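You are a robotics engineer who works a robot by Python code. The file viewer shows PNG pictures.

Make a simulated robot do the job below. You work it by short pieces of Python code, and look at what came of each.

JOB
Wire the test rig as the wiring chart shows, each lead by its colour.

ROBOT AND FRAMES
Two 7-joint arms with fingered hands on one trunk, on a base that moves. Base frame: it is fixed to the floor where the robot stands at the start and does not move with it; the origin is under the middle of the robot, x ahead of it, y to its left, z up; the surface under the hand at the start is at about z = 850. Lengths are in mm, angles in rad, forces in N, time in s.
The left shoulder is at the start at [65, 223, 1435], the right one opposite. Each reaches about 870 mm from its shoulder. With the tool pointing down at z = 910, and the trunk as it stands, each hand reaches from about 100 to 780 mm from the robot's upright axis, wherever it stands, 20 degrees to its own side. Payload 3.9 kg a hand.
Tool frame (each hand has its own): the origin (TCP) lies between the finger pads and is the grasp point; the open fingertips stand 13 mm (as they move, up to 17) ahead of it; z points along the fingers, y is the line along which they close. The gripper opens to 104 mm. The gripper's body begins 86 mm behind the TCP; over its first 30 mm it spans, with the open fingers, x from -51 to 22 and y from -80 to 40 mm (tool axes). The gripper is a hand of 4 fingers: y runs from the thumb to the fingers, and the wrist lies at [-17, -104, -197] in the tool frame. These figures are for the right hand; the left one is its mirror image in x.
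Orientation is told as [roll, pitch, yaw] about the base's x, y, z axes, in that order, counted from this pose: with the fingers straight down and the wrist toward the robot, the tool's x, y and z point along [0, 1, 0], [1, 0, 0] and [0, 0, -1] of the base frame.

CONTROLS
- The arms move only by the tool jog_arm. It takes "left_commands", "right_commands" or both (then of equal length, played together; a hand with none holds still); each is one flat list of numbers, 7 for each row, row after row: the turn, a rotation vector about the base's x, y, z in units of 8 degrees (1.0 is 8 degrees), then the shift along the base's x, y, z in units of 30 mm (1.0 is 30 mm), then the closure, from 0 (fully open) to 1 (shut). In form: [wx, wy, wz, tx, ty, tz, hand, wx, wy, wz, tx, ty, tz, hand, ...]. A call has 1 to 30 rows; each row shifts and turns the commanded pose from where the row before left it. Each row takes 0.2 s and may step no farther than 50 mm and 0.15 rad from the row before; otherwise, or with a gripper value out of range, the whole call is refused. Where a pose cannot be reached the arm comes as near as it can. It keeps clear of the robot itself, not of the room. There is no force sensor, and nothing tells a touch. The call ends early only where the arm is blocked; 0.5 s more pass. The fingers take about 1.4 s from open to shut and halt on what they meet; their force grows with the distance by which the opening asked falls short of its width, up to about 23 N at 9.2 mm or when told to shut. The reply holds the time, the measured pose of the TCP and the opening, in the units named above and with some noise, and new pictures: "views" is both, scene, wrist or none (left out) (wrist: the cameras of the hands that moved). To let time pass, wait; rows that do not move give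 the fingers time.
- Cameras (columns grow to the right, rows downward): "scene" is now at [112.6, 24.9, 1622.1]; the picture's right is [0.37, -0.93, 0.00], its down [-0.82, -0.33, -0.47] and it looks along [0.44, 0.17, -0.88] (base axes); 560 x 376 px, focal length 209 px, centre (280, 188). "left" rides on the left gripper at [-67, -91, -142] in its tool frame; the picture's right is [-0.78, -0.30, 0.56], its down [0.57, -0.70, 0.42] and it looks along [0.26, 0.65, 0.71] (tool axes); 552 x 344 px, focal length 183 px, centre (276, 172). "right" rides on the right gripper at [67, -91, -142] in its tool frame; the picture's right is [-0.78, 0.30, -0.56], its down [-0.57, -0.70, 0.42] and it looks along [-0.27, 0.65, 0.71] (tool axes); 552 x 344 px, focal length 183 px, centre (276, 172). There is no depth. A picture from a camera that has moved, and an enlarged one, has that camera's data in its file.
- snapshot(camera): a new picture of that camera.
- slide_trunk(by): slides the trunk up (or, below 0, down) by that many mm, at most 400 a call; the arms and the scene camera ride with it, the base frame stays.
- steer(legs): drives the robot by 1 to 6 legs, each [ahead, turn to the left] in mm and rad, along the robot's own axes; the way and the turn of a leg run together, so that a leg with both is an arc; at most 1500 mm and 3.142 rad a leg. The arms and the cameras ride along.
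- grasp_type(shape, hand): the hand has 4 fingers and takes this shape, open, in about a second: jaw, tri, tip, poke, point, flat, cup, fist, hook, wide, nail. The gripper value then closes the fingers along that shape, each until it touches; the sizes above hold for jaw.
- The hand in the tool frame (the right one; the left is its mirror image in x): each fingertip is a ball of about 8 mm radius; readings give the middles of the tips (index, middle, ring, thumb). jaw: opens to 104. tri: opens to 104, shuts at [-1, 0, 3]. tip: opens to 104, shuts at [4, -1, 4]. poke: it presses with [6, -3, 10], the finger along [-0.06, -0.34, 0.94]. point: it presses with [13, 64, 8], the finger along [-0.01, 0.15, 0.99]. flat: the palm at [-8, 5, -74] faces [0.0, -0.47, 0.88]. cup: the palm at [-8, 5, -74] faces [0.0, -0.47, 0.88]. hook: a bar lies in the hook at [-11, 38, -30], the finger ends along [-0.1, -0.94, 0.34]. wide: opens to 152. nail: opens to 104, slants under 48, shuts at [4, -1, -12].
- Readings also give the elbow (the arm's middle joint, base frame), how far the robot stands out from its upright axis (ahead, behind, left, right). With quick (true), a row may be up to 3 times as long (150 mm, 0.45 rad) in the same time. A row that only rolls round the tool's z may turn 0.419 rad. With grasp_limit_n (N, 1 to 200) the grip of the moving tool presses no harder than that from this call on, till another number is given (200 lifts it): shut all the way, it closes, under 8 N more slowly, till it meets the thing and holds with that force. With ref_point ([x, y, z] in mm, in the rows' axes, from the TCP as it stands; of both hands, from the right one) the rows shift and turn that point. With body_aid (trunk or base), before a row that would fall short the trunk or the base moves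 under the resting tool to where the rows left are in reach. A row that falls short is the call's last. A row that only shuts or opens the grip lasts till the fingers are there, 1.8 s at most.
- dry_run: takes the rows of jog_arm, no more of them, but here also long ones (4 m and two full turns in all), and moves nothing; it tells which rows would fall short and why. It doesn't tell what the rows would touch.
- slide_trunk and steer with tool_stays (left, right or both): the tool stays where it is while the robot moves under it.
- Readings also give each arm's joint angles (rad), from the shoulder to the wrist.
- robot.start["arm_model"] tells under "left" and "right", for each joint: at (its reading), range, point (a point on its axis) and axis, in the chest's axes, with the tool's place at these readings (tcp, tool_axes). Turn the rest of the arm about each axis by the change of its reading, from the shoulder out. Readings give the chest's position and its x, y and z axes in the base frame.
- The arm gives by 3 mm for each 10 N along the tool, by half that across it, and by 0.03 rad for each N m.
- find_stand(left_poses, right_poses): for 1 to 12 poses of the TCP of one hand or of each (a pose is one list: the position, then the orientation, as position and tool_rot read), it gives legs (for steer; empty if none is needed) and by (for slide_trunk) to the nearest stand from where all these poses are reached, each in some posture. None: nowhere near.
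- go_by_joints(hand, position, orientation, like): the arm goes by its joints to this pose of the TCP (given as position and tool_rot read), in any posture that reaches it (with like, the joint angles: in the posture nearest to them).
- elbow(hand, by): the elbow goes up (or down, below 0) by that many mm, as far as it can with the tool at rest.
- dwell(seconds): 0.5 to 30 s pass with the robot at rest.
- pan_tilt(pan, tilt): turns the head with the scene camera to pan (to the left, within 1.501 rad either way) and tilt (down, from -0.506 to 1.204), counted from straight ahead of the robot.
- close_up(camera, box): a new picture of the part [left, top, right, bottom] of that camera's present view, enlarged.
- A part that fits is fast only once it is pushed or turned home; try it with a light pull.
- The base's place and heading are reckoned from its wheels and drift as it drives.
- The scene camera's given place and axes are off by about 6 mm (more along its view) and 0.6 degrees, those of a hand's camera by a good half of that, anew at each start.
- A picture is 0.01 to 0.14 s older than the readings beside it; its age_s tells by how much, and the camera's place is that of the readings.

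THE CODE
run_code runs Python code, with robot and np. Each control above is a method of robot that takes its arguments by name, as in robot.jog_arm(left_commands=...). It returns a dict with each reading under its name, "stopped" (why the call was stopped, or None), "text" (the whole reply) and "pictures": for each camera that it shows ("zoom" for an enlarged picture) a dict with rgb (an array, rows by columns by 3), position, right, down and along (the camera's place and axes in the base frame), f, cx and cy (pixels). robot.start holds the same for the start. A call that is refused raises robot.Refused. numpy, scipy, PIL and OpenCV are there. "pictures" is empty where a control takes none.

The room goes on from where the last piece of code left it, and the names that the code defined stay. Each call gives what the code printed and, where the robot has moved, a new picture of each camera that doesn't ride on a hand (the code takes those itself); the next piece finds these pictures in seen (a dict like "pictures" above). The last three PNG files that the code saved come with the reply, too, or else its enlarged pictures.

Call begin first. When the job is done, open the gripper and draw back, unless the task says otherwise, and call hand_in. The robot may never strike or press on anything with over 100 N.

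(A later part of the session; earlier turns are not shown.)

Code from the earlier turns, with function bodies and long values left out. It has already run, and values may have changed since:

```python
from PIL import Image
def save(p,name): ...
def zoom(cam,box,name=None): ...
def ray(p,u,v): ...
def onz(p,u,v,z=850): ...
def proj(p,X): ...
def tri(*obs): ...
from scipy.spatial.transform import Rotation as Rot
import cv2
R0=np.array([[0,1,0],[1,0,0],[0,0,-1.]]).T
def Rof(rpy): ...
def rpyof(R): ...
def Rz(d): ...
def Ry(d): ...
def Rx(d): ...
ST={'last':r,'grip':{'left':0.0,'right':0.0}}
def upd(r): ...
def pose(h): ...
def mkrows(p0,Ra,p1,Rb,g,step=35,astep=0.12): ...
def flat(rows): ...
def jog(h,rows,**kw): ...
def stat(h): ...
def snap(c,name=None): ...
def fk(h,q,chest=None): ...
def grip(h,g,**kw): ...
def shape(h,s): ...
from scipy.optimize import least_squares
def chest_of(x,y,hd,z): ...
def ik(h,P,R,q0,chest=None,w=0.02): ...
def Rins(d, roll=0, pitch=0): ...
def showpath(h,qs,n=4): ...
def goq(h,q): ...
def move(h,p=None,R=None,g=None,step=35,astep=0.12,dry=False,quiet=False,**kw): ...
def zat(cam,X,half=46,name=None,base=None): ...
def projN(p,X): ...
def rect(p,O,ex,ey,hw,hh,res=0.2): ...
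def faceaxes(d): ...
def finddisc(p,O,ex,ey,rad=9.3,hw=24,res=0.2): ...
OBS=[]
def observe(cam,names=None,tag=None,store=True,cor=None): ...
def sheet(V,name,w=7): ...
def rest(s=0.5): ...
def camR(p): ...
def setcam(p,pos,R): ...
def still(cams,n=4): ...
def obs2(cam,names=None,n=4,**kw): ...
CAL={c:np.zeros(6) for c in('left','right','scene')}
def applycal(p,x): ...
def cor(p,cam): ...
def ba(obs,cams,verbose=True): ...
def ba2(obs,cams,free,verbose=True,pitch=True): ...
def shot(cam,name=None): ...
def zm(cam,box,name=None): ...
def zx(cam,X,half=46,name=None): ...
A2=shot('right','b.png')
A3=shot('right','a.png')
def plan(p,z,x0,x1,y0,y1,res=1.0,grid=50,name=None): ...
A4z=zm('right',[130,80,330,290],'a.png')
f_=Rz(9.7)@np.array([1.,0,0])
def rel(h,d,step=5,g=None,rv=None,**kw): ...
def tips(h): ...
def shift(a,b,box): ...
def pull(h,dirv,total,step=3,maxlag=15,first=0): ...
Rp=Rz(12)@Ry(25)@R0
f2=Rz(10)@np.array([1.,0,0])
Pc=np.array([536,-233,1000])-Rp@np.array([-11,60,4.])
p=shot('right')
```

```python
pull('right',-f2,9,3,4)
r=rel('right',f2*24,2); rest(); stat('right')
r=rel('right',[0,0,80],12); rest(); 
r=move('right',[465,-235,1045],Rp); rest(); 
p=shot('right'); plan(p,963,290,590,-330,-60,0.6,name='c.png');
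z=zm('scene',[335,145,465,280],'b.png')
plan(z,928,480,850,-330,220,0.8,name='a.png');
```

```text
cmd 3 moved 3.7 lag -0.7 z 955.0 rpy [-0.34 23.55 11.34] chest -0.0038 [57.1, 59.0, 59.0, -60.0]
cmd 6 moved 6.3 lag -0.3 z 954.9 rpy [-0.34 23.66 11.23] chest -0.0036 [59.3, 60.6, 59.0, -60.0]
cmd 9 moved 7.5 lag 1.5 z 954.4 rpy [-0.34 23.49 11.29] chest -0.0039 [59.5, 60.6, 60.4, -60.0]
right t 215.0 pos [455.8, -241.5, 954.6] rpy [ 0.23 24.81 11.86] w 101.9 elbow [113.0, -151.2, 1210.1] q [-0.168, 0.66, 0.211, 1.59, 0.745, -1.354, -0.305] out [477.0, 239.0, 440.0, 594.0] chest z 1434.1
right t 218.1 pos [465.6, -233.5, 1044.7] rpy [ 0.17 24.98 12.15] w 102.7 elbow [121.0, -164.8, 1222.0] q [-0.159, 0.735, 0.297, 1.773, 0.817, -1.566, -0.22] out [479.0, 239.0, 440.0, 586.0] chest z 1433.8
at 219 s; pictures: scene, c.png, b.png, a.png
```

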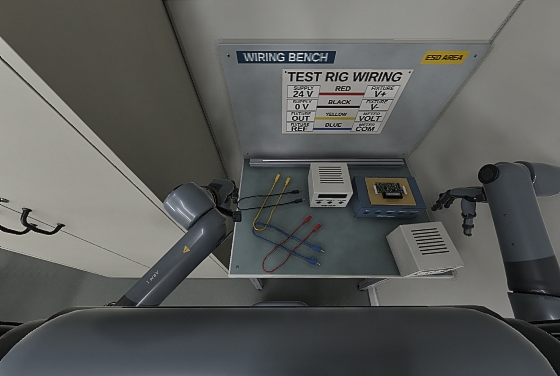

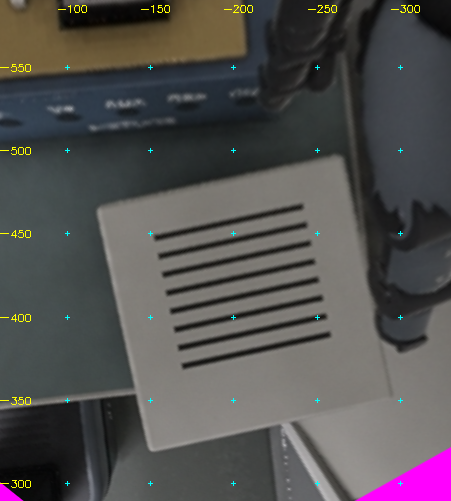

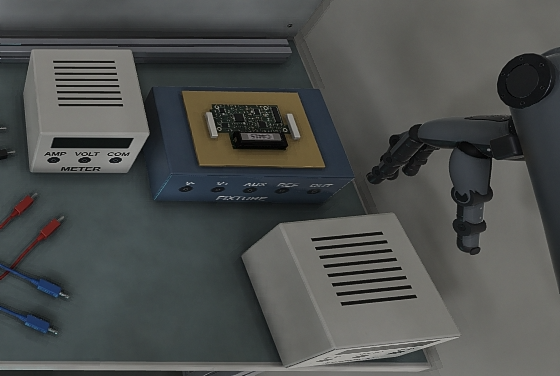

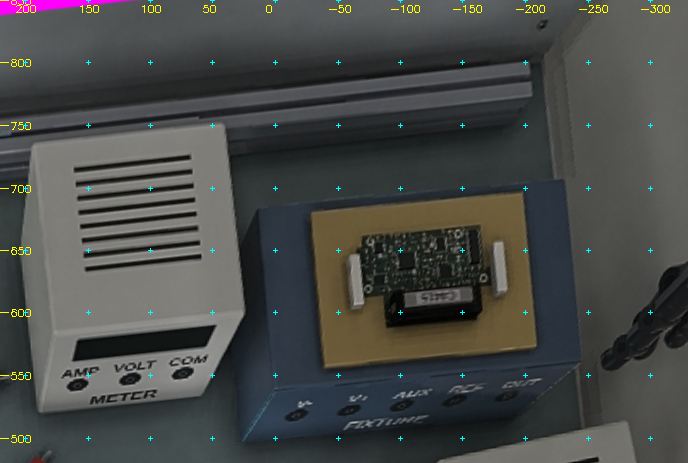

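```python
ims=[np.hstack([plan(p,zz,540,720,-260,20,0.8) for p in (A2,A3,A4z)]) for zz in (930,945,955)]
Image.fromarray(np.vstack(ims)).save('c.png')
```

```text
at 219 s; pictures: c.png
```

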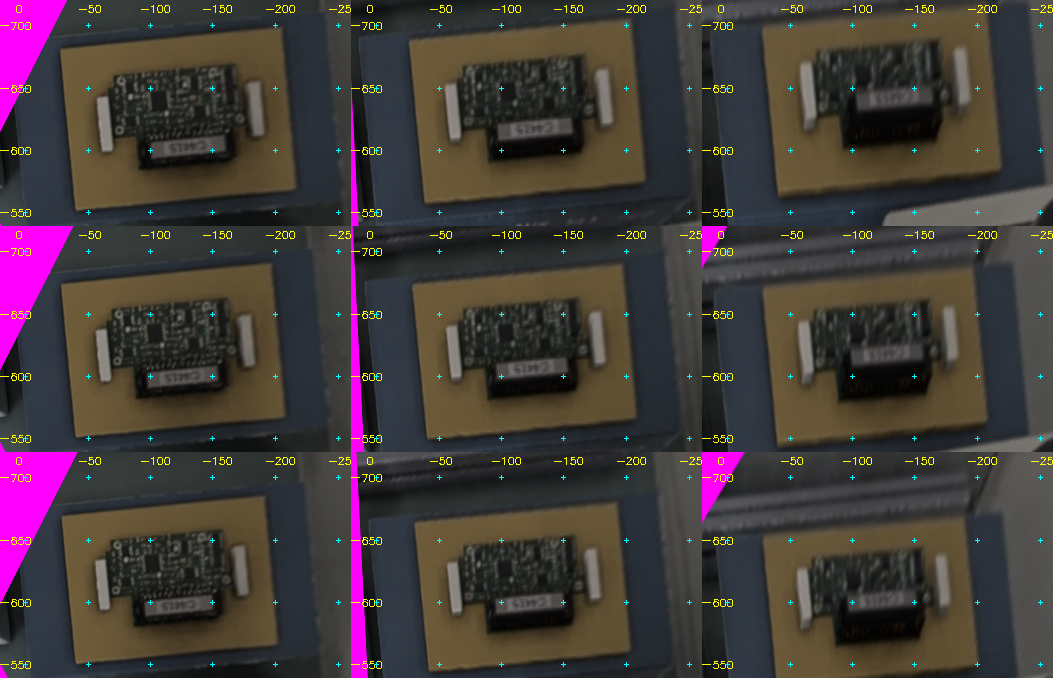

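```python
Rt=Rz(8)@Ry(-33)@R0; f3=Rz(7)@np.array([1.,0,0])
TH=np.array([0,-60,1.])
Pt=np.array([538,-191,908])-Rt@TH; print(Pt, Pt+Rt@np.array([-17,-104,-197.]))
r=move('right',[500,-190,1060],Rz(8)@R0,step=25)
r=move('right',Pt+[0,0,100],Rt,step=25); rest()
if ST['last']['stands out'][3]>590: upd(robot.elbow(hand='right',by=-150)); stat('right')
r=move('right',Pt+[0,0,45],Rt,step=12); rest(); print(tips('right'))
z=zm('right',[130,60,390,330],'a.png')
z=zm('scene',[335,145,465,280],'b.png')
```

```text
[ 587.29 -184.07  941.52] [ 397.03 -227.98 1050.09]
right t 219.7 pos [500.9, -191.0, 1060.7] rpy [-0.4  -0.11  7.91] w 102.7 elbow [69.5, -120.4, 1190.9] q [-0.298, 0.508, 0.386, 2.012, 0.735, -1.22, -0.211] out [507.0, 239.0, 441.0, 547.0] chest z 1434.5
right t 221.3 pos [587.0, -184.4, 1042.2] rpy [  0.17 -32.95   8.14] w 102.7 elbow [79.8, -76.5, 1170.7] q [-0.241, 0.347, 0.422, 1.796, 1.107, -0.634, -0.731] out [579.0, 239.0, 440.0, 565.0] chest z 1433.4
right t 223.2 pos [586.8, -186.2, 986.8] rpy [  0.29 -32.95   7.68] w 102.7 elbow [86.6, -78.1, 1169.8] q [-0.215, 0.342, 0.394, 1.641, 1.25, -0.553, -0.925] out [579.0, 239.0, 440.0, 562.0] chest z 1433.4
[[ 633.49 -165.16 1012.6 ]
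 [ 641.4  -187.6  1015.24]
 [ 642.26 -210.9  1016.14]
 [ 537.81 -189.98  952.38]]
at 224 s; pictures: scene, a.png, b.png
```

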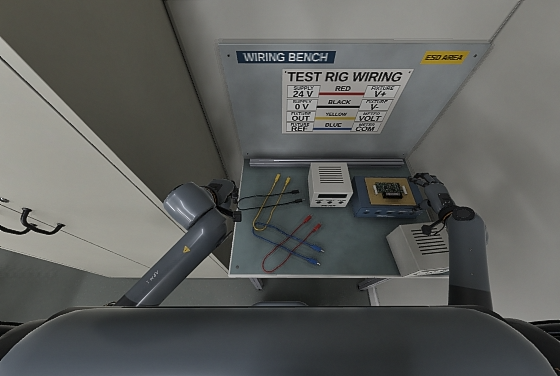

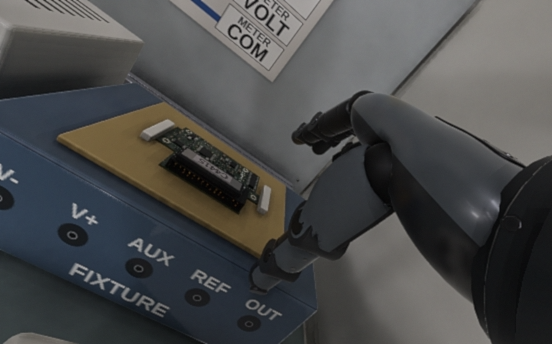

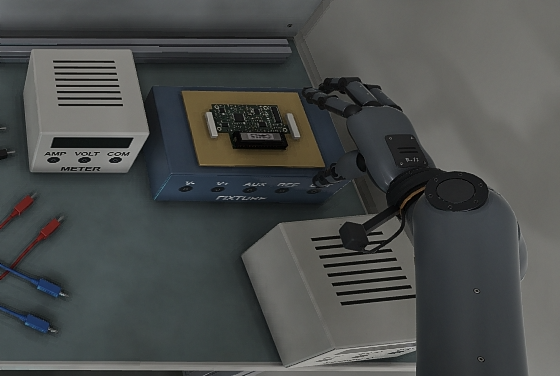

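```python
LM={'AMP':([564.9,153.6,893.4],6.4),'VOLT':([569.9,108.6,893.4],6.4),'COM':([574.9,63.6,893.4],6.4)}
for i,n in enumerate(['V-','V+','AUX','REF','OUT']): LM[n]=(list(np.array([539.9,-33.9,893.2])+i*45*(Rz(5.6)@np.array([0,-1.,0]))),5.6)
def finddisc_(p,X,d): return finddisc(p,X,*faceaxes(d),rad=9.0)
def observe(cam,names=None,store=True,sess=None,verbose=True):
    base=shot(cam); W,H=(560,376) if cam=='scene' else (552,344); out={}; V=[]
    for n in (names or LM):
        X,d=LM[n]; X=np.array(X,float); nrm=Rz(d)@np.array([-1.,0,0]); v=base['position']-X
        if v@nrm/np.linalg.norm(v)<0.22 or (X-base['position'])@base['along']<20: continue
        u,w=proj(base,X)
        if not(10<u<W-10 and 10<w<H-10): continue
        zz=zat(cam,X,46,None,base); f=finddisc_(cor(zz,cam),X,d)
        ok=f['score']>0.6 and f['rms']<(0.45 if cam=='scene' else 0.16) and abs(f['r']-9)<0.7
        vis=f['vis'].copy(); cv2.putText(vis,n+(' ok' if ok else ' BAD'),(5,20),0,0.6,(255,255,0),1); V.append(cv2.resize(vis,(160,160)))
        if ok:
            out[n]=f['X']
            if store: OBS.append(dict(cam=cam,n=n,p={k:v for k,v in zz.items() if k!='rgb'},uv=f['uv'],t=ST['last']['time'],sess=SESS if sess is None else sess))
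        if verbose: print('  ',cam,n,f['X'],'d',f['X']-X,'r %.2f sc %.2f rms %.2f'%(f['r'],f['score'],f['rms']),ok)
    return out,V
SESS=1
o,V=observe('right'); o2,V2=observe('scene'); sheet(V+V2,'c.png')
FIX0=o
Sf0=zm('scene',[335,145,465,280])
r=rel('right',[0,0,-44],8); rest(); print(tips('right'))
pull('right',f3,30,3,14,9)
z=zm('right',[130,60,390,330],'a.png')
z=zm('scene',[335,145,465,280],'b.png')
```

```text
right V- [540.24 -37.34 889.19] d [ 0.34 -3.44 -4.01] r 9.26 sc 0.85 rms 0.04 True
   right V+ [544.75 -83.35 889.14] d [ 0.46 -4.66 -4.06] r 9.26 sc 0.85 rms 0.03 True
   right AUX [ 549.26 -129.39  889.09] d [ 0.58 -5.92 -4.11] r 9.28 sc 0.82 rms 0.03 True
   right REF [ 553.78 -175.46  889.04] d [ 0.71 -7.21 -4.16] r 9.29 sc 0.79 rms 0.04 True
   right OUT [ 558.3  -221.53  888.98] d [ 0.83 -8.48 -4.22] r 9.26 sc 0.78 rms 0.03 True
   scene AMP [565.04 152.35 888.5 ] d [ 0.14 -1.25 -4.9 ] r 9.04 sc 0.92 rms 0.23 True
   scene VOLT [569.98 107.92 888.51] d [ 0.08 -0.68 -4.89] r 9.03 sc 0.92 rms 0.18 True
   scene COM [574.93  63.32 888.18] d [ 0.03 -0.28 -5.22] r 9.01 sc 0.92 rms 0.19 True
   scene V- [539.81 -33.   887.55] d [-0.09  0.9  -5.65] r 9.03 sc 0.85 rms 0.29 True
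   scene V+ [544.2  -77.71 887.27] d [-0.1   0.98 -5.93] r 9.04 sc 0.86 rms 0.28 True
   scene AUX [ 548.61 -122.75  886.66] d [-0.07  0.72 -6.54] r 9.13 sc 0.84 rms 0.31 True
   scene REF [ 553.01 -167.56  886.28] d [-0.07  0.69 -6.92] r 9.13 sc 0.82 rms 0.45 True
   scene OUT [ 557.42 -212.54  885.72] d [-0.05  0.5  -7.48] r 9.00 sc 0.74 rms 0.42 True
[[ 633.09 -164.66  970.9 ]
 [ 641.   -187.1   973.54]
 [ 641.86 -210.4   974.44]
 [ 537.41 -189.48  910.68]]
cmd 9 moved 8.7 lag 0.3 z 942.5 rpy [  0.17 -32.89   7.62] chest 0.0002 [55.1, 60.6, 59.2, -61.1]
cmd 12 moved 11.0 lag 1.0 z 941.9 rpy [  0.34 -32.72   7.62] chest 0.0005 [55.1, 60.6, 59.2, -62.8]
cmd 15 moved 11.4 lag 3.6 z 941.7 rpy [  0.29 -32.43   7.56] chest 0.0013 [55.1, 60.6, 59.2, -62.8]
cmd 18 moved 14.7 lag 3.3 z 942.2 rpy [  0.23 -32.6    7.68] chest 0.0011 [55.1, 60.6, 59.2, -70.2]
cmd 21 moved 18.0 lag 3.0 z 943.4 rpy [  0.23 -32.6    7.68] chest 0.0017 [55.1, 60.6, 59.2, -72.5]
cmd 24 moved 18.3 lag 5.7 z 942.0 rpy [  0.17 -32.31   7.45] chest 0.0022 [55.1, 60.6, 59.2, -72.8]
cmd 27 moved 20.6 lag 6.4 z 940.2 rpy [  0.52 -31.97   7.28] chest 0.0021 [56.5, 60.6, 59.2, -70.3]
cmd 30 moved 21.4 lag 8.6 z 940.1 rpy [  0.34 -31.63   7.39] chest 0.0027 [56.5, 60.6, 59.2, -71.2]
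at 233 s; pictures: scene, c.png, a.png, b.png
```

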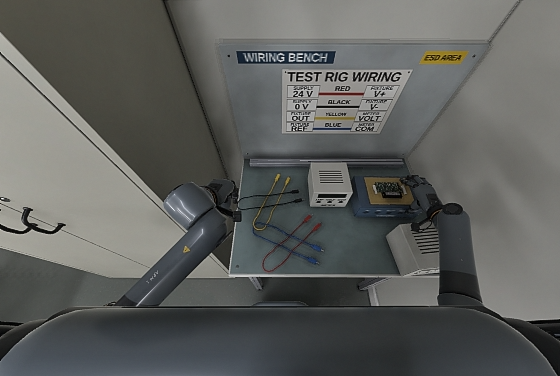

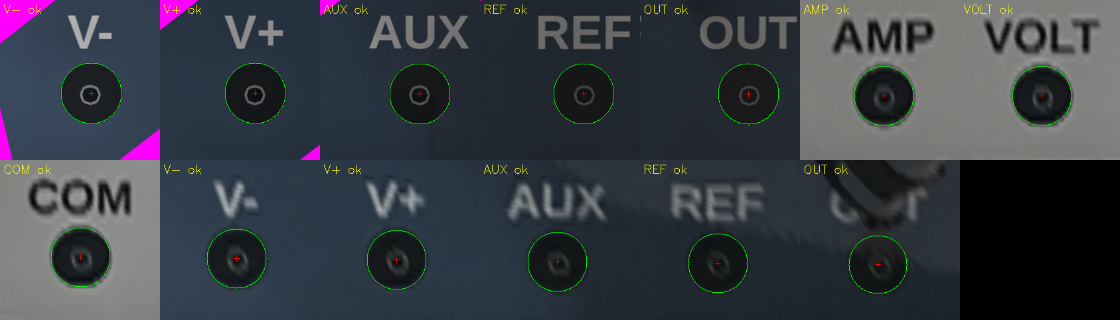

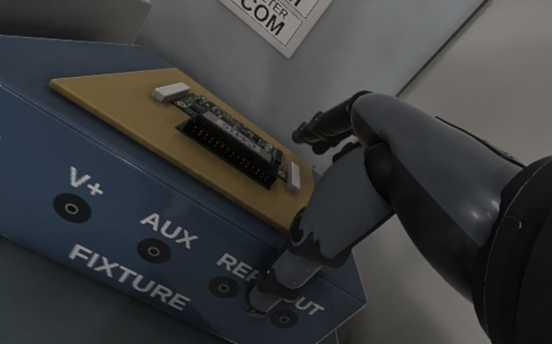

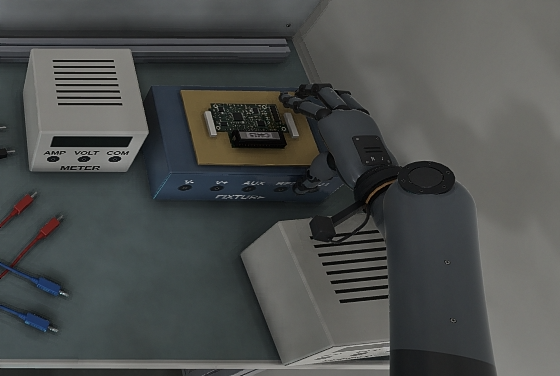

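```python
pull('right',f3,15,3,5.5)
print(ST['last']['right_fingertips'],tips('right'))
z=zm('right',[130,60,390,330],'a.png')
z=zm('scene',[335,145,465,280],'b.png')
print('fix',shift(Sf0,z,(170,90,270,200)),'meter',shift(Sf0,z,(30,60,140,170)))
```

```text
cmd 3 moved 1.8 lag 1.2 z 941.0 rpy [  0.34 -31.4    7.33] chest 0.0032 [56.5, 60.6, 59.2, -69.4]
cmd 6 moved 3.8 lag 2.2 z 939.6 rpy [  0.   -31.46   7.62] chest 0.0031 [56.5, 60.6, 59.2, -61.1]
cmd 9 moved 7.1 lag 1.9 z 940.1 rpy [ -0.34 -31.46   7.91] chest 0.0032 [56.5, 60.6, 59.2, -62.5]
cmd 12 moved 10.3 lag 1.7 z 939.8 rpy [ -0.4  -31.57   8.14] chest 0.0032 [53.7, 60.6, 59.2, -62.4]
cmd 15 moved 12.2 lag 2.8 z 940.5 rpy [ -0.52 -31.57   8.14] chest 0.0031 [53.7, 60.6, 59.2, -61.1]
[[11.7, 53.7, 3.8], [-11.0, 60.6, 3.9], [-34.2, 59.2, 1.8], [0.4, -61.1, 0.9]] [[ 666.96 -168.59  965.29]
 [ 675.94 -190.23  968.99]
 [ 676.85 -213.52  970.22]
 [ 570.18 -193.81  907.74]]
fix (array([-5.97, -9.93]), np.float32(0.58701664)) meter (array([-1.97, -1.01]), np.float32(0.97810596))
at 237 s; pictures: scene, a.png, b.png
```

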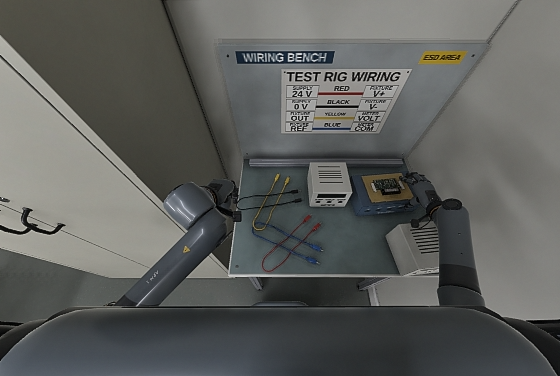

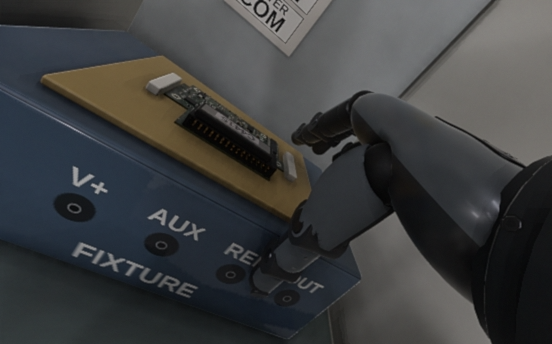

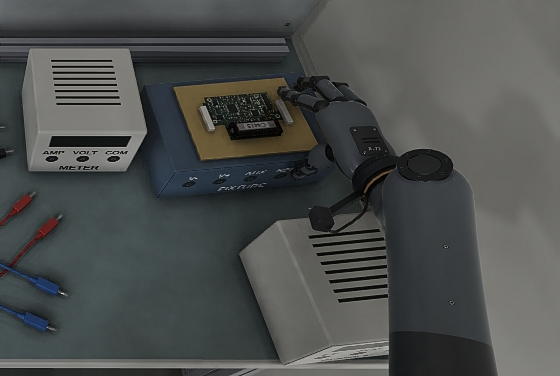

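```python
r=rel('right',-f3*26,3); rest(); print(tips('right'))
z=zm('scene',[335,145,465,280],'b.png')
plan(z,932,480,850,-330,220,0.8,name='a.png');
def fitrow(p,uvs,offs,z=893.2):
    # row of sockets at known height and pitch: planar pose from one view
    X=np.array([onz(p,u,v,z) for u,v in uvs]); return X
zz=zm('right',[130,60,390,330],'c.png')
```

```text
[[ 652.88 -165.04  967.49]
 [ 660.92 -186.85  971.01]
 [ 661.82 -210.15  971.98]
 [ 558.99 -189.4   908.74]]
at 240 s; pictures: scene, b.png, a.png, c.png
```

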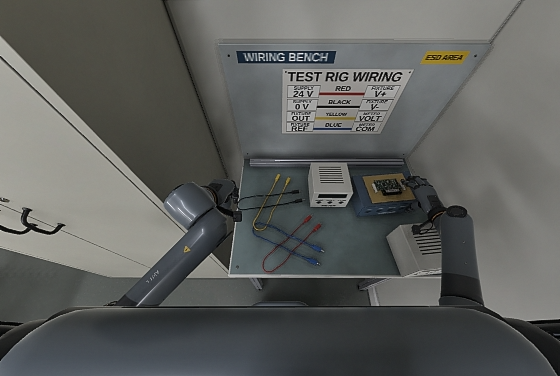

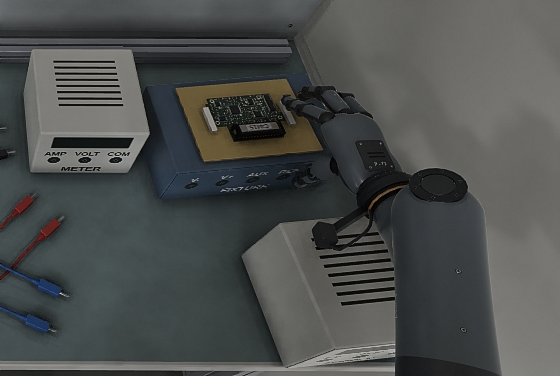

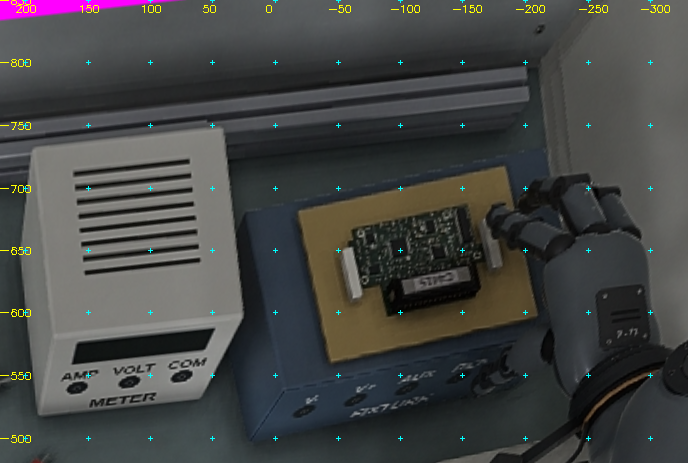

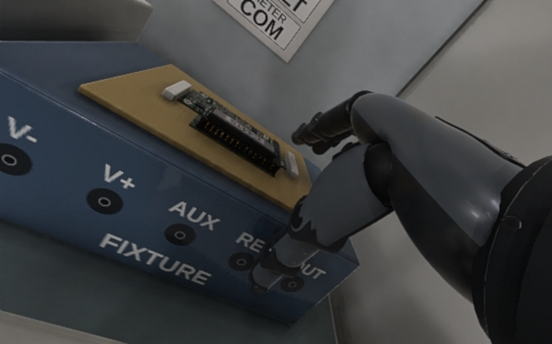

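```python
r=rel('right',-f3*14+[0,0,20],5)
Rt=Rz(11)@Ry(-36)@R0; f4=Rz(9)@np.array([1.,0,0])
Pt=np.array([546,-131,913])-Rt@TH
r=move('right',Pt+[0,0,15],Rt,step=12); rest()
r=move('right',Pt,Rt,step=8); rest(); print(tips('right'))
Sf1=zm('scene',[335,145,465,280])
pull('right',f4,33,3,14,9)
print(tips('right'))
z=zm('scene',[335,145,465,280],'b.png')
print('fix',shift(Sf1,z,(170,90,230,200)),'meter',shift(Sf1,z,(30,60,140,170)))
```

```text
right t 242.8 pos [593.8, -122.9, 963.9] rpy [ -0.17 -36.04  11.34] w 101.8 elbow [81.1, -56.7, 1157.0] q [-0.215, 0.276, 0.319, 1.632, 1.349, -0.494, -1.101] out [592.0, 239.0, 440.0, 514.0] chest z 1434.7
right t 244.1 pos [594.0, -122.0, 949.3] rpy [  0.46 -35.98  10.49] w 101.8 elbow [88.8, -55.6, 1158.1] q [-0.204, 0.265, 0.323, 1.587, 1.405, -0.485, -1.168] out [591.0, 239.0, 440.0, 510.0] chest z 1434.7
[[ 637.69 -101.79  978.22]
 [ 646.63 -123.22  981.86]
 [ 648.66 -146.46  982.55]
 [ 546.1  -130.28  913.99]]
cmd 9 moved 7.4 lag 1.6 z 949.9 rpy [  0.57 -35.98  10.49] chest 0.0 [54.5, 60.6, 59.2, -60.3]
cmd 12 moved 8.9 lag 3.1 z 948.9 rpy [  0.46 -35.87  10.54] chest 0.0003 [54.5, 60.6, 59.2, -61.5]
cmd 15 moved 11.8 lag 3.2 z 949.9 rpy [  0.52 -35.75  10.43] chest 0.0007 [54.5, 60.6, 59.2, -63.4]
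cmd 18 moved 12.8 lag 5.2 z 949.6 rpy [  0.57 -35.47  10.26] chest 0.0012 [54.5, 60.6, 59.2, -63.4]
cmd 21 moved 13.7 lag 7.3 z 948.5 rpy [  0.46 -35.07  10.31] chest 0.0018 [54.5, 60.6, 59.2, -63.4]
cmd 24 moved 16.3 lag 7.7 z 947.8 rpy [  0.52 -34.66  10.37] chest 0.0026 [54.5, 60.6, 59.2, -64.6]
cmd 27 moved 14.8 lag 12.2 z 947.4 rpy [  0.69 -34.38  10.14] chest 0.0037 [55.9, 60.6, 59.2, -64.6]
cmd 30 moved 14.8 lag 15.2 z 946.9 rpy [  0.69 -33.92   9.91] chest 0.0043 [55.9, 60.6, 59.2, -62.5]
[[ 654.63  -99.65  974.65]
 [ 662.44 -122.05  977.37]
 [ 664.29 -145.3   978.1 ]
 [ 557.64 -128.22  911.87]]
fix (array([-1.33, -1.18]), np.float32(0.886663)) meter (array([-0.86, -1.05]), np.float32(0.9565022))
at 252 s; pictures: scene, b.png
```

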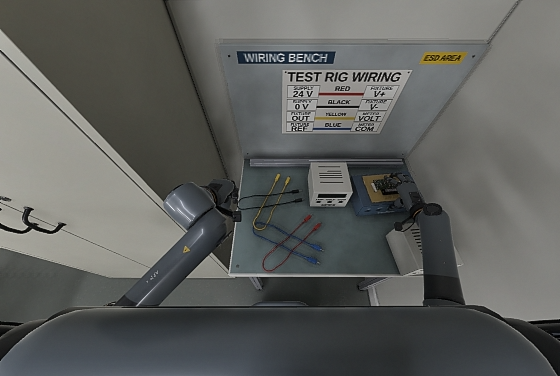

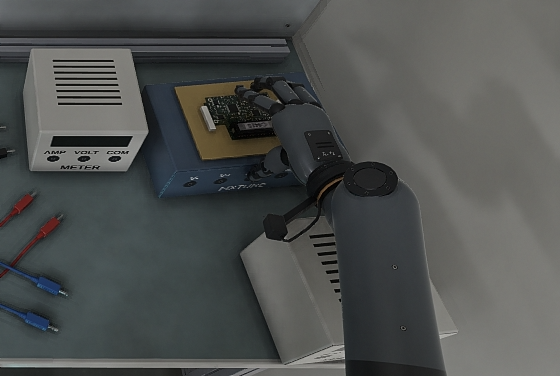

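```python
r=rel('right',-f4*32,3); rest(); print(tips('right')[3])
Pt=np.array([529,-48,910])-Rt@TH
r=move('right',Pt,Rt,step=12); rest(); print(tips('right')[3])
def push_to(h,dirv,target,idx=3,maxchest=0.0042,maxc=60):
    t0=tips(h)[idx]; c=0; tc=None
    while c<maxc:
        r=rel(h,dirv*3,1.5); c+=3; m=(tips(h)[idx]-t0)@dirv; ch=abs(r['chest axes'][0][2])
        if tc is None and ch>0.0009: tc=m
        print('cmd',c,'tip moved %.1f'%m,'chest',ch,'z %.0f'%tips(h)[idx][2],r[h+'_fingertips'][idx][1])
        if r['stopped'] or ch>maxchest or (tc is not None and m-tc>=target): break
    return c
c=push_to('right',f4,16)
z=zm('scene',[335,145,465,280],'b.png')
```

```text
[ 543.81 -130.78  913.36]
right t 257.4 pos [575.2, -40.2, 945.3] rpy [ -0.11 -35.98  11.23] w 102.9 elbow [54.8, -33.8, 1156.4] q [-0.309, 0.202, 0.105, 1.737, 1.122, -0.302, -0.935] out [583.0, 239.0, 440.0, 431.0] chest z 1435.4
[527.64 -49.37 909.1 ]
cmd 3 tip moved 3.7 chest 0.0002 z 909 -60.4
cmd 6 tip moved 6.5 chest 0.0002 z 909 -60.4
cmd 9 tip moved 9.1 chest 0.0001 z 909 -60.8
cmd 12 tip moved 10.5 chest 0.0003 z 908 -62.5
cmd 15 tip moved 11.1 chest 0.0009 z 909 -61.6
cmd 18 tip moved 11.7 chest 0.0011 z 909 -61.6
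cmd 21 tip moved 12.6 chest 0.0021 z 907 -63.6
cmd 24 tip moved 12.2 chest 0.0024 z 909 -62.9
cmd 27 tip moved 11.6 chest 0.0026 z 907 -66.0
cmd 30 tip moved 13.5 chest 0.0035 z 907 -66.0
cmd 33 tip moved 13.4 chest 0.0037 z 906 -67.3
cmd 36 tip moved 18.7 chest 0.0031 z 907 -66.5
cmd 39 tip moved 22.8 chest 0.003 z 906 -65.3
cmd 42 tip moved 24.9 chest 0.0031 z 907 -67.2
cmd 45 tip moved 32.0 chest 0.0029 z 906 -63.8
at 270 s; pictures: scene, b.png
```

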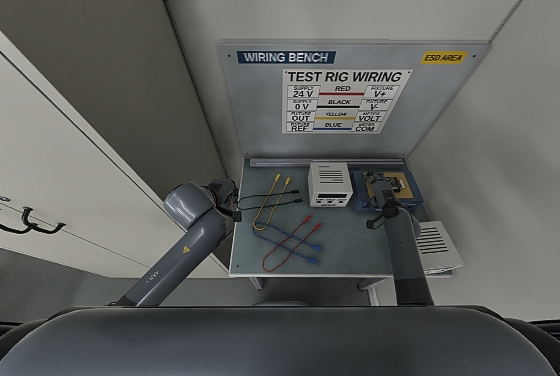

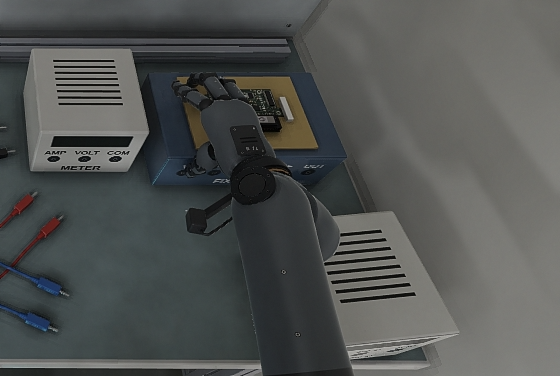

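```python
r=rel('right',-f4*34,3); rest(); print(tips('right')[3])
Rt=Rz(9)@Ry(-34)@R0
Pt=np.array([556,-190,910])-Rt@TH
r=move('right',Pt+[-5,0,15],Rt,step=15); rest()
r=move('right',Pt,Rt,step=8); rest(); print(tips('right')[3])
c=push_to('right',f4,12)
z=zm('scene',[335,145,465,280],'b.png')
```

```text
[539.07 -47.46 909.29]
right t 278.1 pos [601.1, -183.4, 959.0] rpy [  0.23 -34.03   8.82] w 96.5 elbow [97.3, -120.8, 1189.2] q [-0.211, 0.532, 0.227, 1.499, 1.59, -0.382, -1.098] out [591.0, 239.0, 440.0, 565.0] chest z 1434.9
right t 279.6 pos [604.8, -182.3, 943.3] rpy [  0.11 -34.03   8.82] w 96.5 elbow [110.2, -114.3, 1184.0] q [-0.164, 0.501, 0.25, 1.417, 1.646, -0.412, -1.208] out [596.0, 239.0, 440.0, 563.0] chest z 1434.9
[ 555.96 -190.08  908.9 ]
cmd 3 tip moved 3.6 chest 0.0002 z 908 -60.3
cmd 6 tip moved 6.2 chest 0.0001 z 908 -60.3
cmd 9 tip moved 10.6 chest 0.0001 z 908 -60.3
cmd 12 tip moved 14.2 chest 0.0001 z 907 -60.3
cmd 15 tip moved 16.4 chest 0.0001 z 908 -60.3
cmd 18 tip moved 17.7 chest 0.0001 z 908 -60.8
cmd 21 tip moved 16.3 chest 0.0003 z 908 -62.1
cmd 24 tip moved 20.3 chest 0.0016 z 907 -60.6
cmd 27 tip moved 20.2 chest 0.0017 z 908 -62.5
cmd 30 tip moved 20.4 chest 0.0027 z 907 -63.4
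cmd 33 tip moved 18.6 chest 0.003 z 908 -64.0
cmd 36 tip moved 20.6 chest 0.0038 z 907 -66.0
cmd 39 tip moved 23.7 chest 0.0034 z 908 -64.6
cmd 42 tip moved 23.8 chest 0.0041 z 908 -66.1
cmd 45 tip moved 27.8 chest 0.0038 z 907 -66.1
cmd 48 tip moved 29.3 chest 0.0035 z 906 -68.1
cmd 51 tip moved 28.9 chest 0.0038 z 908 -68.7
cmd 54 tip moved 31.8 chest 0.0044 z 906 -70.5
at 295 s; pictures: scene, b.png
```

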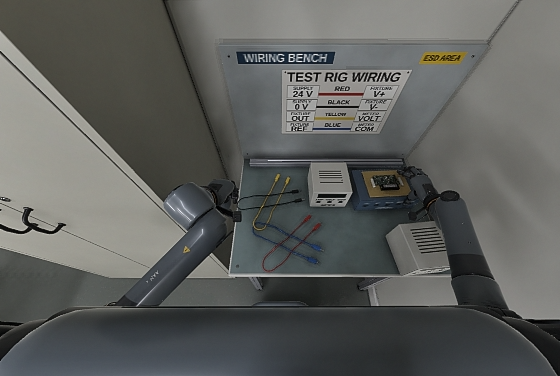

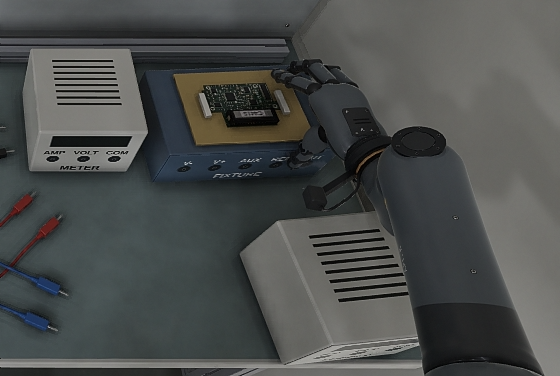

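```python
r=rel('right',-f4*36,3); rest(); print(tips('right')[3])
r=rel('right',[-10,0,45],8); rest()
p=shot('right'); zz=zm('right',[130,60,390,330],'c.png')
z=zm('scene',[335,145,465,280],'b.png')
plan(z,932,480,850,-330,220,0.8,name='a.png');
```

```text
[ 577.1  -189.4   909.62]
at 300 s; pictures: scene, c.png, b.png, a.png
```

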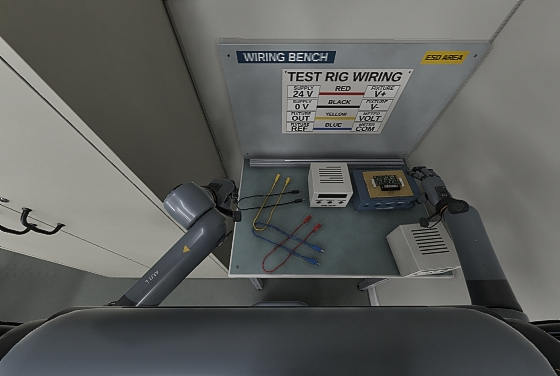

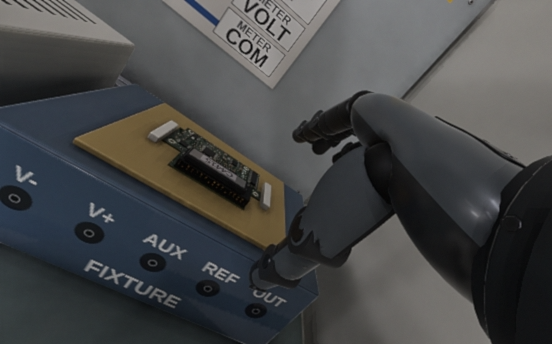

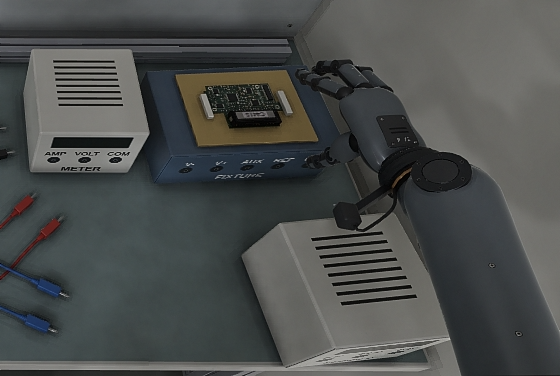

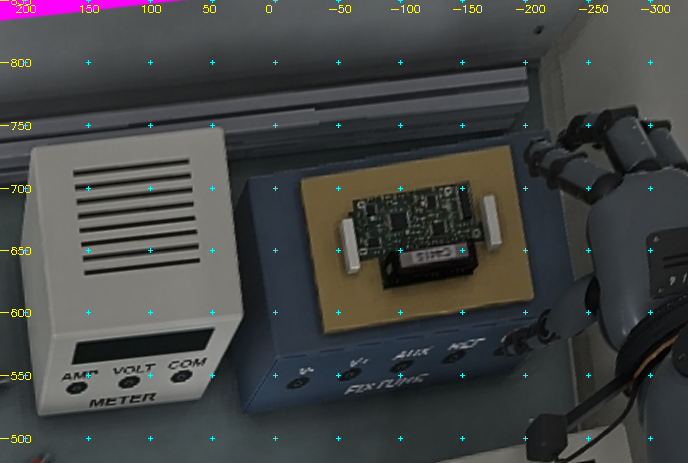

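```python
Xs=np.array([onz(zz,u,v,891) for u,v in [(13,198),(89,233),(152,262),(207,288),(256,311)]]); print(Xs)
FN=['V-','V+','AUX','REF','OUT']; MN=['AMP','VOLT','COM']; SN=['5V','24V','0V']
def setrow(names,c,d,z=893.2):
    for i,n in enumerate(names): LM[n]=(list(np.r_[c[:2],z]+(i-(len(names)-1)/2)*45*(Rz(d)@np.array([0,-1.,0]))),d)
setrow(FN,Xs.mean(0),8.7)
SESS=2; VV=[]
o,V=observe('right'); VV+=V
for P,R in [([520,-120,1050],Rz(10)@Ry(-10)@R0),([480,-20,1000],Rz(0)@Ry(-20)@R0),([470,40,980],Rz(-40)@Ry(-15)@R0),([470,60,990],Rz(20)@Ry(-25)@R0)]:
    r=move('right',P,R,step=25); rest(1)
    o,V=observe('right',verbose=False); VV+=V; print({k:(v-LM[k][0]).round(1).tolist() for k,v in o.items()})
sheet(VV,'a.png',8)
```

```text
[[ 566.3   -41.32  891.  ]
 [ 574.32  -86.91  891.  ]
 [ 582.11 -131.22  891.  ]
 [ 589.53 -176.22  891.  ]
 [ 597.2  -222.    891.  ]]
   right V- [568.04 -41.04 889.28] d [-0.23  1.53 -3.92] r 9.30 sc 0.83 rms 0.03 True
   right V+ [575.04 -86.78 890.18] d [-0.04  0.27 -3.02] r 9.21 sc 0.86 rms 0.02 True
   right AUX [ 581.96 -132.01  891.06] d [ 0.07 -0.47 -2.14] r 9.14 sc 0.87 rms 0.03 True
   right REF [ 588.81 -176.75  891.93] d [ 0.11 -0.73 -1.27] r 9.07 sc 0.87 rms 0.03 True
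   right OUT [ 595.57 -220.91  892.77] d [ 0.06 -0.41 -0.43] r 8.95 sc 0.86 rms 0.03 True
right t 304.5 pos [520.1, -122.3, 1050.8] rpy [ 0.23 -9.8   9.85] w 94.2 elbow [39.9, -122.4, 1200.1] q [-0.4, 0.529, 0.194, 2.098, 0.653, -0.922, -0.075] out [531.0, 239.0, 440.0, 485.0] chest z 1432.7
{'AMP': [0.3, -2.5, -2.3], 'VOLT': [0.3, -3.0, -2.4], 'COM': [0.4, -3.6, -2.4], 'V-': [-0.2, 1.4, 0.3], 'V+': [-0.2, 1.3, 1.2], 'AUX': [-0.2, 1.6, 2.2], 'REF': [-0.4, 2.3, 3.1]}
right t 307.6 pos [478.6, -19.7, 999.5] rpy [  0.23 -20.28   0.17] w 94.2 elbow [-30.2, 1.9, 1185.4] q [-0.602, 0.101, -0.091, 2.124, -0.019, -0.541, 0.127] out [496.0, 239.0, 440.0, 367.0] chest z 1434.7
{'AMP': [0.5, -4.8, 0.9], 'VOLT': [0.6, -5.1, 0.8], 'COM': [0.6, -5.4, 0.7], 'V-': [-0.1, 1.0, 2.3], 'V+': [-0.2, 1.4, 2.9]}
right t 311.9 pos [471.2, 40.8, 979.9] rpy [ -0.17 -15.24 -40.22] w 94.2 elbow [35.5, -23.1, 1158.9] q [-0.361, 0.225, -0.517, 1.887, -0.88, -1.272, 1.461] out [486.0, 239.0, 440.0, 335.0] chest z 1434.4
{'AMP': [0.5, -4.7, 1.3], 'VOLT': [0.5, -4.5, 1.4], 'COM': [0.5, -4.4, 1.7], 'V-': [-0.8, 5.3, 5.2], 'V+': [-1.2, 7.6, 6.6]}
right t 315.6 pos [468.7, 60.9, 990.0] rpy [ -0.17 -24.58  20.17] w 94.2 elbow [24.9, -169.0, 1243.6] q [-0.501, 0.799, -0.445, 1.946, -0.824, -0.223, 1.391] out [498.0, 239.0, 440.0, 494.0] chest z 1433.5
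{'AMP': [0.9, -7.8, -0.7], 'VOLT': [0.9, -7.9, -0.7], 'COM': [0.9, -8.0, -1.0], 'V+': [0.1, -0.8, 0.7], 'AUX': [0.0, -0.1, 1.3], 'REF': [-0.2, 1.0, 1.7], 'OUT': [-0.3, 2.2, 2.1]}
at 317 s; pictures: scene, a.png
```

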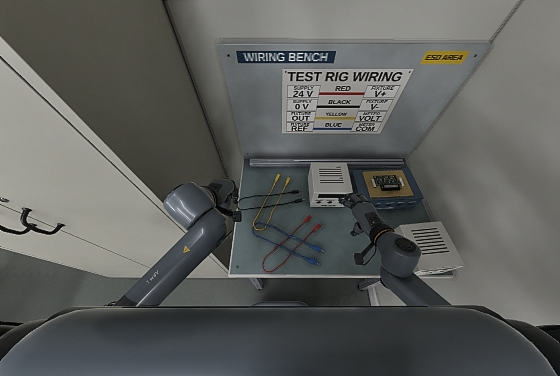

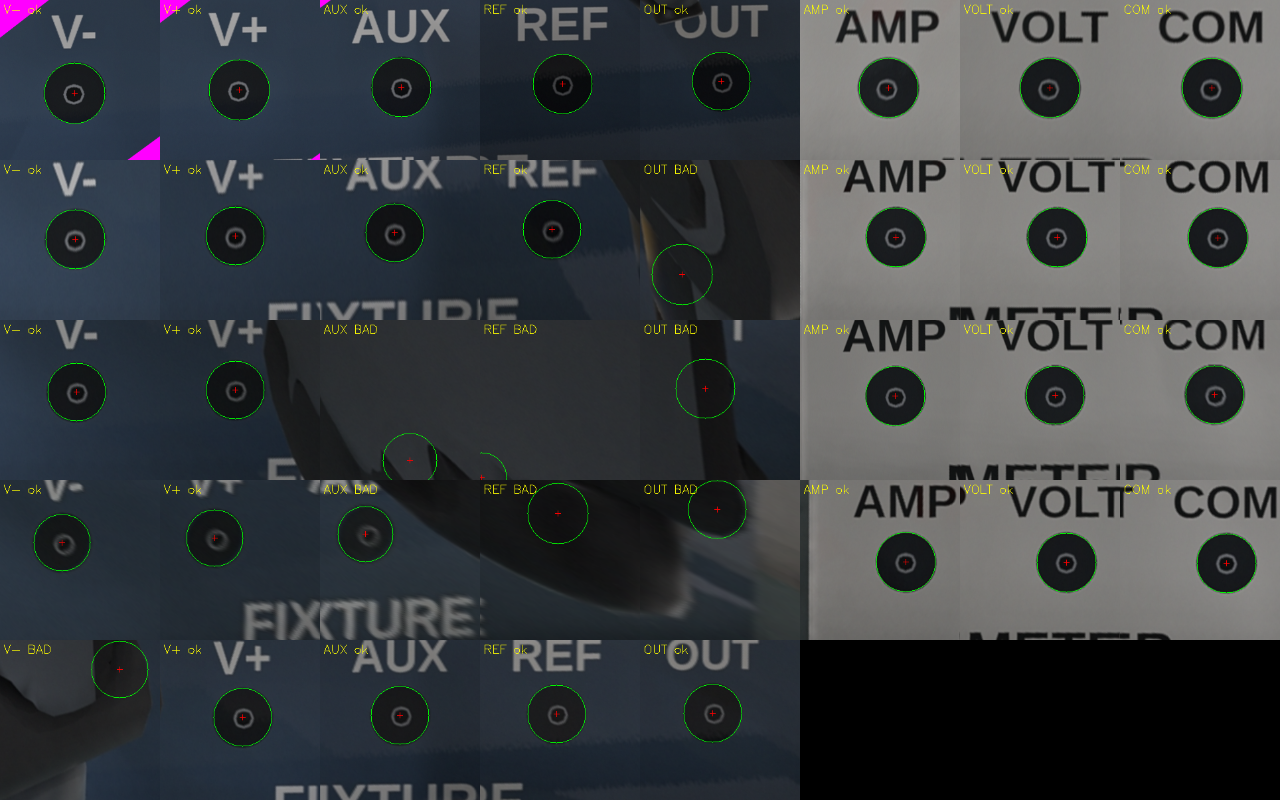

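```python
r=move('right',[480,-20,1070],Rz(0)@Ry(-10)@R0,step=25)
r=move('right',[440,-190,1090],Rz(-10)@R0,step=30); rest()
VV=[]
for pn,tl in [(-0.5,0.9),(0.3,1.1),(-0.2,1.0)]:
    upd(robot.pan_tilt(pan=pn,tilt=tl)); rest()
    o,V=observe('scene',verbose=False); print({k:(v-LM[k][0]).round(1).tolist() for k,v in o.items()})
for P,R in [([450,260,1000],Rz(-10)@Ry(-15)@R0),([470,150,990],Rz(0)@Ry(-20)@R0),([460,170,980],Rz(35)@Ry(-10)@R0),([460,190,1000],Rz(-40)@Ry(-10)@R0)]:
    r=move('left',P,R,step=25); rest(1)
    o,V=observe('left',verbose=False); VV+=V; print({k:(v-LM[k][0]).round(1).tolist() for k,v in o.items()})
GR={'M':MN,'F':FN,'S':SN}
def grp(n): return [g for g in GR if n in GR[g]][0]
def ba3(obs,cams,verbose=True,extra=(1e-3,1e-3)):
    keys=sorted({(o['sess'],grp(o['n'])) for o in obs}); N=8
    X0=np.array([np.r_[np.array(LM[GR[g][len(GR[g])//2]][0])[:2],LM[GR[g][0]][1]] for s,g in keys])
    def pts(x):
        G=x[N*len(cams)+1:].reshape(-1,3); zz=x[N*len(cams)]; out={}
        for (s,g),v in zip(keys,G):
            t=np.radians(v[2])
            for i,n in enumerate(GR[g]): k=(i-(len(GR[g])-1)/2)*45; out[(s,n)]=np.array([v[0]+k*np.sin(t),v[1]-k*np.cos(t),zz])
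        return out,G
    pre=[(o,camR(o['p']),np.array(o['p']['position']),(np.array(o['uv'])-[o['p']['cx'],o['p']['cy']])/o['p']['f']) for o in obs]
    def f(x,raw=False):
        cal={c:x[N*i:N*i+N] for i,c in enumerate(cams)}
        for c in CAL: cal.setdefault(c,np.r_[CAL[c][:6],0,0])
        dR={c:Rot.from_rotvec(np.radians(cal[c][3:6])).as_matrix() for c in cal}; X,G=pts(x); res=[]
        for o,R,pos,xy in pre:
            cc=cal[o['cam']]; xy=xy*(1+cc[6]/100+cc[7]/100*(xy@xy)); d=R@dR[o['cam']]@np.r_[xy,1]; d/=np.linalg.norm(d)
            v=X[(o['sess'],o['n'])]-pos-R@cc[:3]; e=v-d*(v@d); res.append(e*(1 if raw else (0.5 if o['cam']=='scene' else 1)*(0.5 if o['t']<86 else 1)))
        if raw: return np.array(res)
        pri=[np.r_[cal[c][:3]/(6 if c=='scene' else 3.5),cal[c][3:6]/(0.6 if c=='scene' else 0.35),cal[c][6:]/np.array(extra)] for c in cams]
        return np.r_[np.concatenate(res)/0.4,np.concatenate(pri) if pri else [],((G-X0)/100).ravel()]
    s=least_squares(f,np.r_[np.concatenate([np.r_[CAL[c][:6],0,0] for c in cams]) if cams else [],893,X0.ravel()],loss='soft_l1',f_scale=1.5)
    cov=np.sqrt(np.diag(np.linalg.inv(s.jac.T@s.jac))); res=f(s.x,True); X,G=pts(s.x)
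    cal={c:s.x[N*i:N*i+N] for i,c in enumerate(cams)}
    print('cost',round(s.cost,1),'z',s.x[N*len(cams)],cov[N*len(cams)])
    for i,c in enumerate(cams): print(c,cal[c],'+-',cov[N*i:N*i+N])
    for k,g in zip(keys,G): print(k,g)
    if verbose:
        by={}
        for o,e in zip(obs,res): by.setdefault((o['cam'],o['t']),[]).append(e)
        for k in by: print(k,np.mean(by[k],0),np.linalg.norm(by[k],axis=1).max().round(2))
    return cal,dict(zip(keys,G)),s.x[N*len(cams)]
cal,G,ZS=ba3(OBS,['left','right','scene'])
ba3(OBS,['left','right','scene'],False,(2,2));
```

```text
right t 320.5 pos [480.7, -20.6, 1068.7] rpy [ 0.52 -9.85 -0.23] w 94.2 elbow [89.8, -244.4, 1358.2] q [-0.45, 1.33, -0.396, 2.304, -0.105, -0.778, 1.435] out [502.0, 239.0, 440.0, 577.0] chest z 1434.5
right t 322.2 pos [439.3, -190.4, 1091.7] rpy [-0.17 -0.29 -9.45] w 94.2 elbow [23.1, -245.9, 1440.5] q [-1.093, 1.367, 0.354, 2.234, 0.492, -0.578, 1.077] out [476.0, 239.0, 440.0, 559.0] chest z 1433.6
{'AMP': [0.2, -1.9, -2.3], 'VOLT': [0.1, -1.3, -2.5], 'COM': [0.1, -0.8, -2.7], 'V-': [-1.2, 8.1, 1.3], 'V+': [-1.4, 9.2, 2.1], 'AUX': [-1.6, 10.5, 3.2], 'REF': [-1.8, 11.9, 4.4], 'OUT': [-2.0, 13.3, 5.2]}
{'AMP': [0.2, -1.8, -7.7], 'VOLT': [0.2, -1.4, -7.7], 'COM': [0.1, -1.0, -7.9], 'V-': [-1.1, 7.2, -4.6], 'V+': [-1.2, 8.1, -3.4], 'AUX': [-1.4, 9.0, -2.5], 'REF': [-1.5, 10.1, -1.4], 'OUT': [-1.7, 11.2, -0.6]}
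{'AMP': [0.1, -1.1, -4.1], 'VOLT': [0.1, -0.7, -4.2], 'COM': [0.0, -0.1, -4.3], 'V-': [-1.3, 8.6, -0.5], 'V+': [-1.5, 9.7, 0.5], 'AUX': [-1.6, 10.8, 1.6], 'REF': [-1.8, 12.1, 2.6], 'OUT': [-2.1, 13.8, 3.7]}
left t 332.7 pos [450.2, 259.8, 1003.2] rpy [  0.   -14.9  -10.08] w 20.9 elbow [47.9, 533.4, 1150.3] q [-0.089, 0.284, -0.988, 1.874, -0.597, -0.941, 0.927] out [483.0, 239.0, 348.0, 560.0] chest z 1434.1
{'AMP': [0.7, -6.2, 1.1], 'VOLT': [0.7, -6.2, 1.1], 'COM': [0.7, -6.1, 1.1], 'V-': [-0.3, 1.8, 3.0], 'V+': [-0.4, 2.5, 3.6], 'AUX': [-0.5, 3.5, 4.2], 'REF': [-0.7, 4.6, 4.9]}
left t 335.7 pos [470.2, 148.2, 988.1] rpy [  0.23 -19.82  -0.23] w 20.9 elbow [109.4, 447.7, 1147.9] q [0.094, -0.021, -1.157, 1.428, -0.888, -1.103, 1.353] out [484.0, 239.0, 285.0, 561.0] chest z 1434.0
{'AMP': [0.7, -6.2, 0.9], 'VOLT': [0.7, -6.1, 0.8], 'COM': [0.7, -5.9, 0.9], 'V-': [-0.2, 1.0, 2.4], 'V+': [-0.2, 1.5, 2.9], 'AUX': [-0.3, 2.1, 3.5], 'REF': [-0.4, 2.9, 4.0], 'OUT': [-0.6, 3.7, 4.5]}
left t 340.1 pos [460.1, 169.3, 979.5] rpy [ -0.11 -10.26  35.07] w 20.9 elbow [257.4, 438.2, 1213.7] q [0.738, -0.03, -1.587, 1.347, 0.038, -1.812, 2.155] out [474.0, 239.0, 290.0, 560.0] chest z 1434.8
{'AMP': [0.8, -6.8, 1.6], 'VOLT': [0.7, -6.5, 1.4], 'COM': [0.7, -6.4, 1.2]}
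STOPPED: stopped in row 11 (left hand): the arm was blocked; the commanded pose is now the measured one
!! SHORT left 3.4 6.1 | 
left t 344.1 pos [459.6, 187.5, 997.7] rpy [  0.57 -10.03 -33.98] w 20.9 elbow [310.6, 593.8, 1309.0] q [1.018, 0.564, -1.822, 1.838, -0.093, -0.857, 1.616] out [484.0, 239.0, 383.0, 560.0] chest z 1434.9
{'VOLT': [0.5, -4.8, 0.9], 'COM': [0.6, -5.0, 0.8], 'V-': [-0.4, 2.6, 2.6], 'V+': [-0.5, 3.3, 3.2], 'AUX': [-0.7, 4.3, 3.8], 'REF': [-0.8, 5.3, 4.4], 'OUT': [-1.0, 6.7, 5.0]}
cost 117.6 z 892.0777849508193 0.4463158680143298
left [ 2.29  2.91 -1.51 -0.04 -0.33  0.21  0.   -0.  ] +- [0.57 0.48 0.44 0.06 0.08 0.05 0.   0.  ]
right [ 1.58 -2.31 -1.29  0.28  0.16  0.03 -0.   -0.  ] +- [0.53 0.58 0.29 0.07 0.07 0.05 0.   0.  ]
scene [ 1.29 -1.24 -5.08  0.17  0.29  0.21  0.   -0.  ] +- [2.68 2.99 1.45 0.19 0.18 0.06 0.   0.  ]
(0, 'F') [ 547.8  -122.59    5.54]
(0, 'M') [569.69 107.95   6.3 ]
(1, 'F') [ 549.07 -128.97    5.14]
(1, 'M') [571.51 101.9    5.97]
(2, 'F') [ 583.72 -131.12    9.07]
(2, 'M') [571.3  101.82   5.95]
('left', 79.6) [0.71 0.3  0.45] 1.07
('left', 81.3) [ 0.78 -0.57  0.96] 1.74
('left', 83.0) [ 0.15  0.28 -0.18] 0.47
('left', 84.9) [0.93 0.15 1.08] 2.02
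('left', 89.7) [-0.1  -0.26 -0.2 ] 0.6
('left', 91.7) [0.11 0.18 0.12] 0.39
('left', 94.1) [ 0.05  0.12 -0.28] 0.74
('left', 96.0) [-0.54 -0.53 -0.36] 0.91
('right', 103.4) [-0.16  1.03  0.08] 1.34
('right', 106.8) [0.24 0.05 0.36] 0.73
('right', 110.5) [-0.18 -0.45 -0.26] 0.65
('right', 115.8) [ 0.03  0.31 -0.1 ] 0.77
('right', 223.7) [-0.19  0.   -0.07] 0.32
('scene', 223.7) [0.54 0.01 0.29] 1.14
('right', 300.3) [0.25 0.2  0.31] 0.75
('right', 305.5) [ 0.4  -0.36  0.3 ] 0.96
('right', 308.6) [-0.62 -0.21 -0.7 ] 1.04
('right', 312.9) [-0.65 -0.15 -0.36] 1.12
('right', 316.6) [0.23 0.69 0.25] 1.49
('scene', 324.5) [ 0.03  0.1  -0.01] 0.23
('scene', 327.1) [-0.27 -0.09 -0.13] 0.42
('scene', 329.5) [-0.18 -0.06 -0.08] 0.44
('left', 333.7) [0.11 0.05 0.08] 0.38
('left', 336.7) [-0.05  0.01 -0.13] 0.39
('left', 341.1) [-0.11  0.22 -0.06] 0.39
('left', 345.1) [ 0.05 -0.26  0.21] 1.1
cost 113.1 z 892.0688507638646 0.44547026078297
left [ 2.68  2.05  0.43 -0.21 -0.46  0.24  0.94  0.12] +- [0.88 0.65 1.21 0.1  0.15 0.05 0.45 0.18]
right [ 1.65 -2.43 -2.01  0.26  0.16  0.03 -0.07 -0.3 ] +- [0.53 0.59 0.79 0.08 0.07 0.05 0.3  0.21]
scene [ 2.01 -1.59 -0.77  0.15  0.24  0.22  0.55  0.12] +- [3.68 3.07 5.37 0.2  0.24 0.06 0.66 0.41]
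(0, 'F') [ 547.83 -122.62    5.52]
(0, 'M') [569.69 107.96   6.32]
(1, 'F') [ 549.03 -128.93    5.05]
(1, 'M') [571.52 101.92   5.96]
(2, 'F') [ 583.7  -131.1     9.07]
(2, 'M') [571.35 101.86   5.95]
at 346 s; pictures: scene, 630_zoom.png, 631_zoom.png, 632_zoom.png
```

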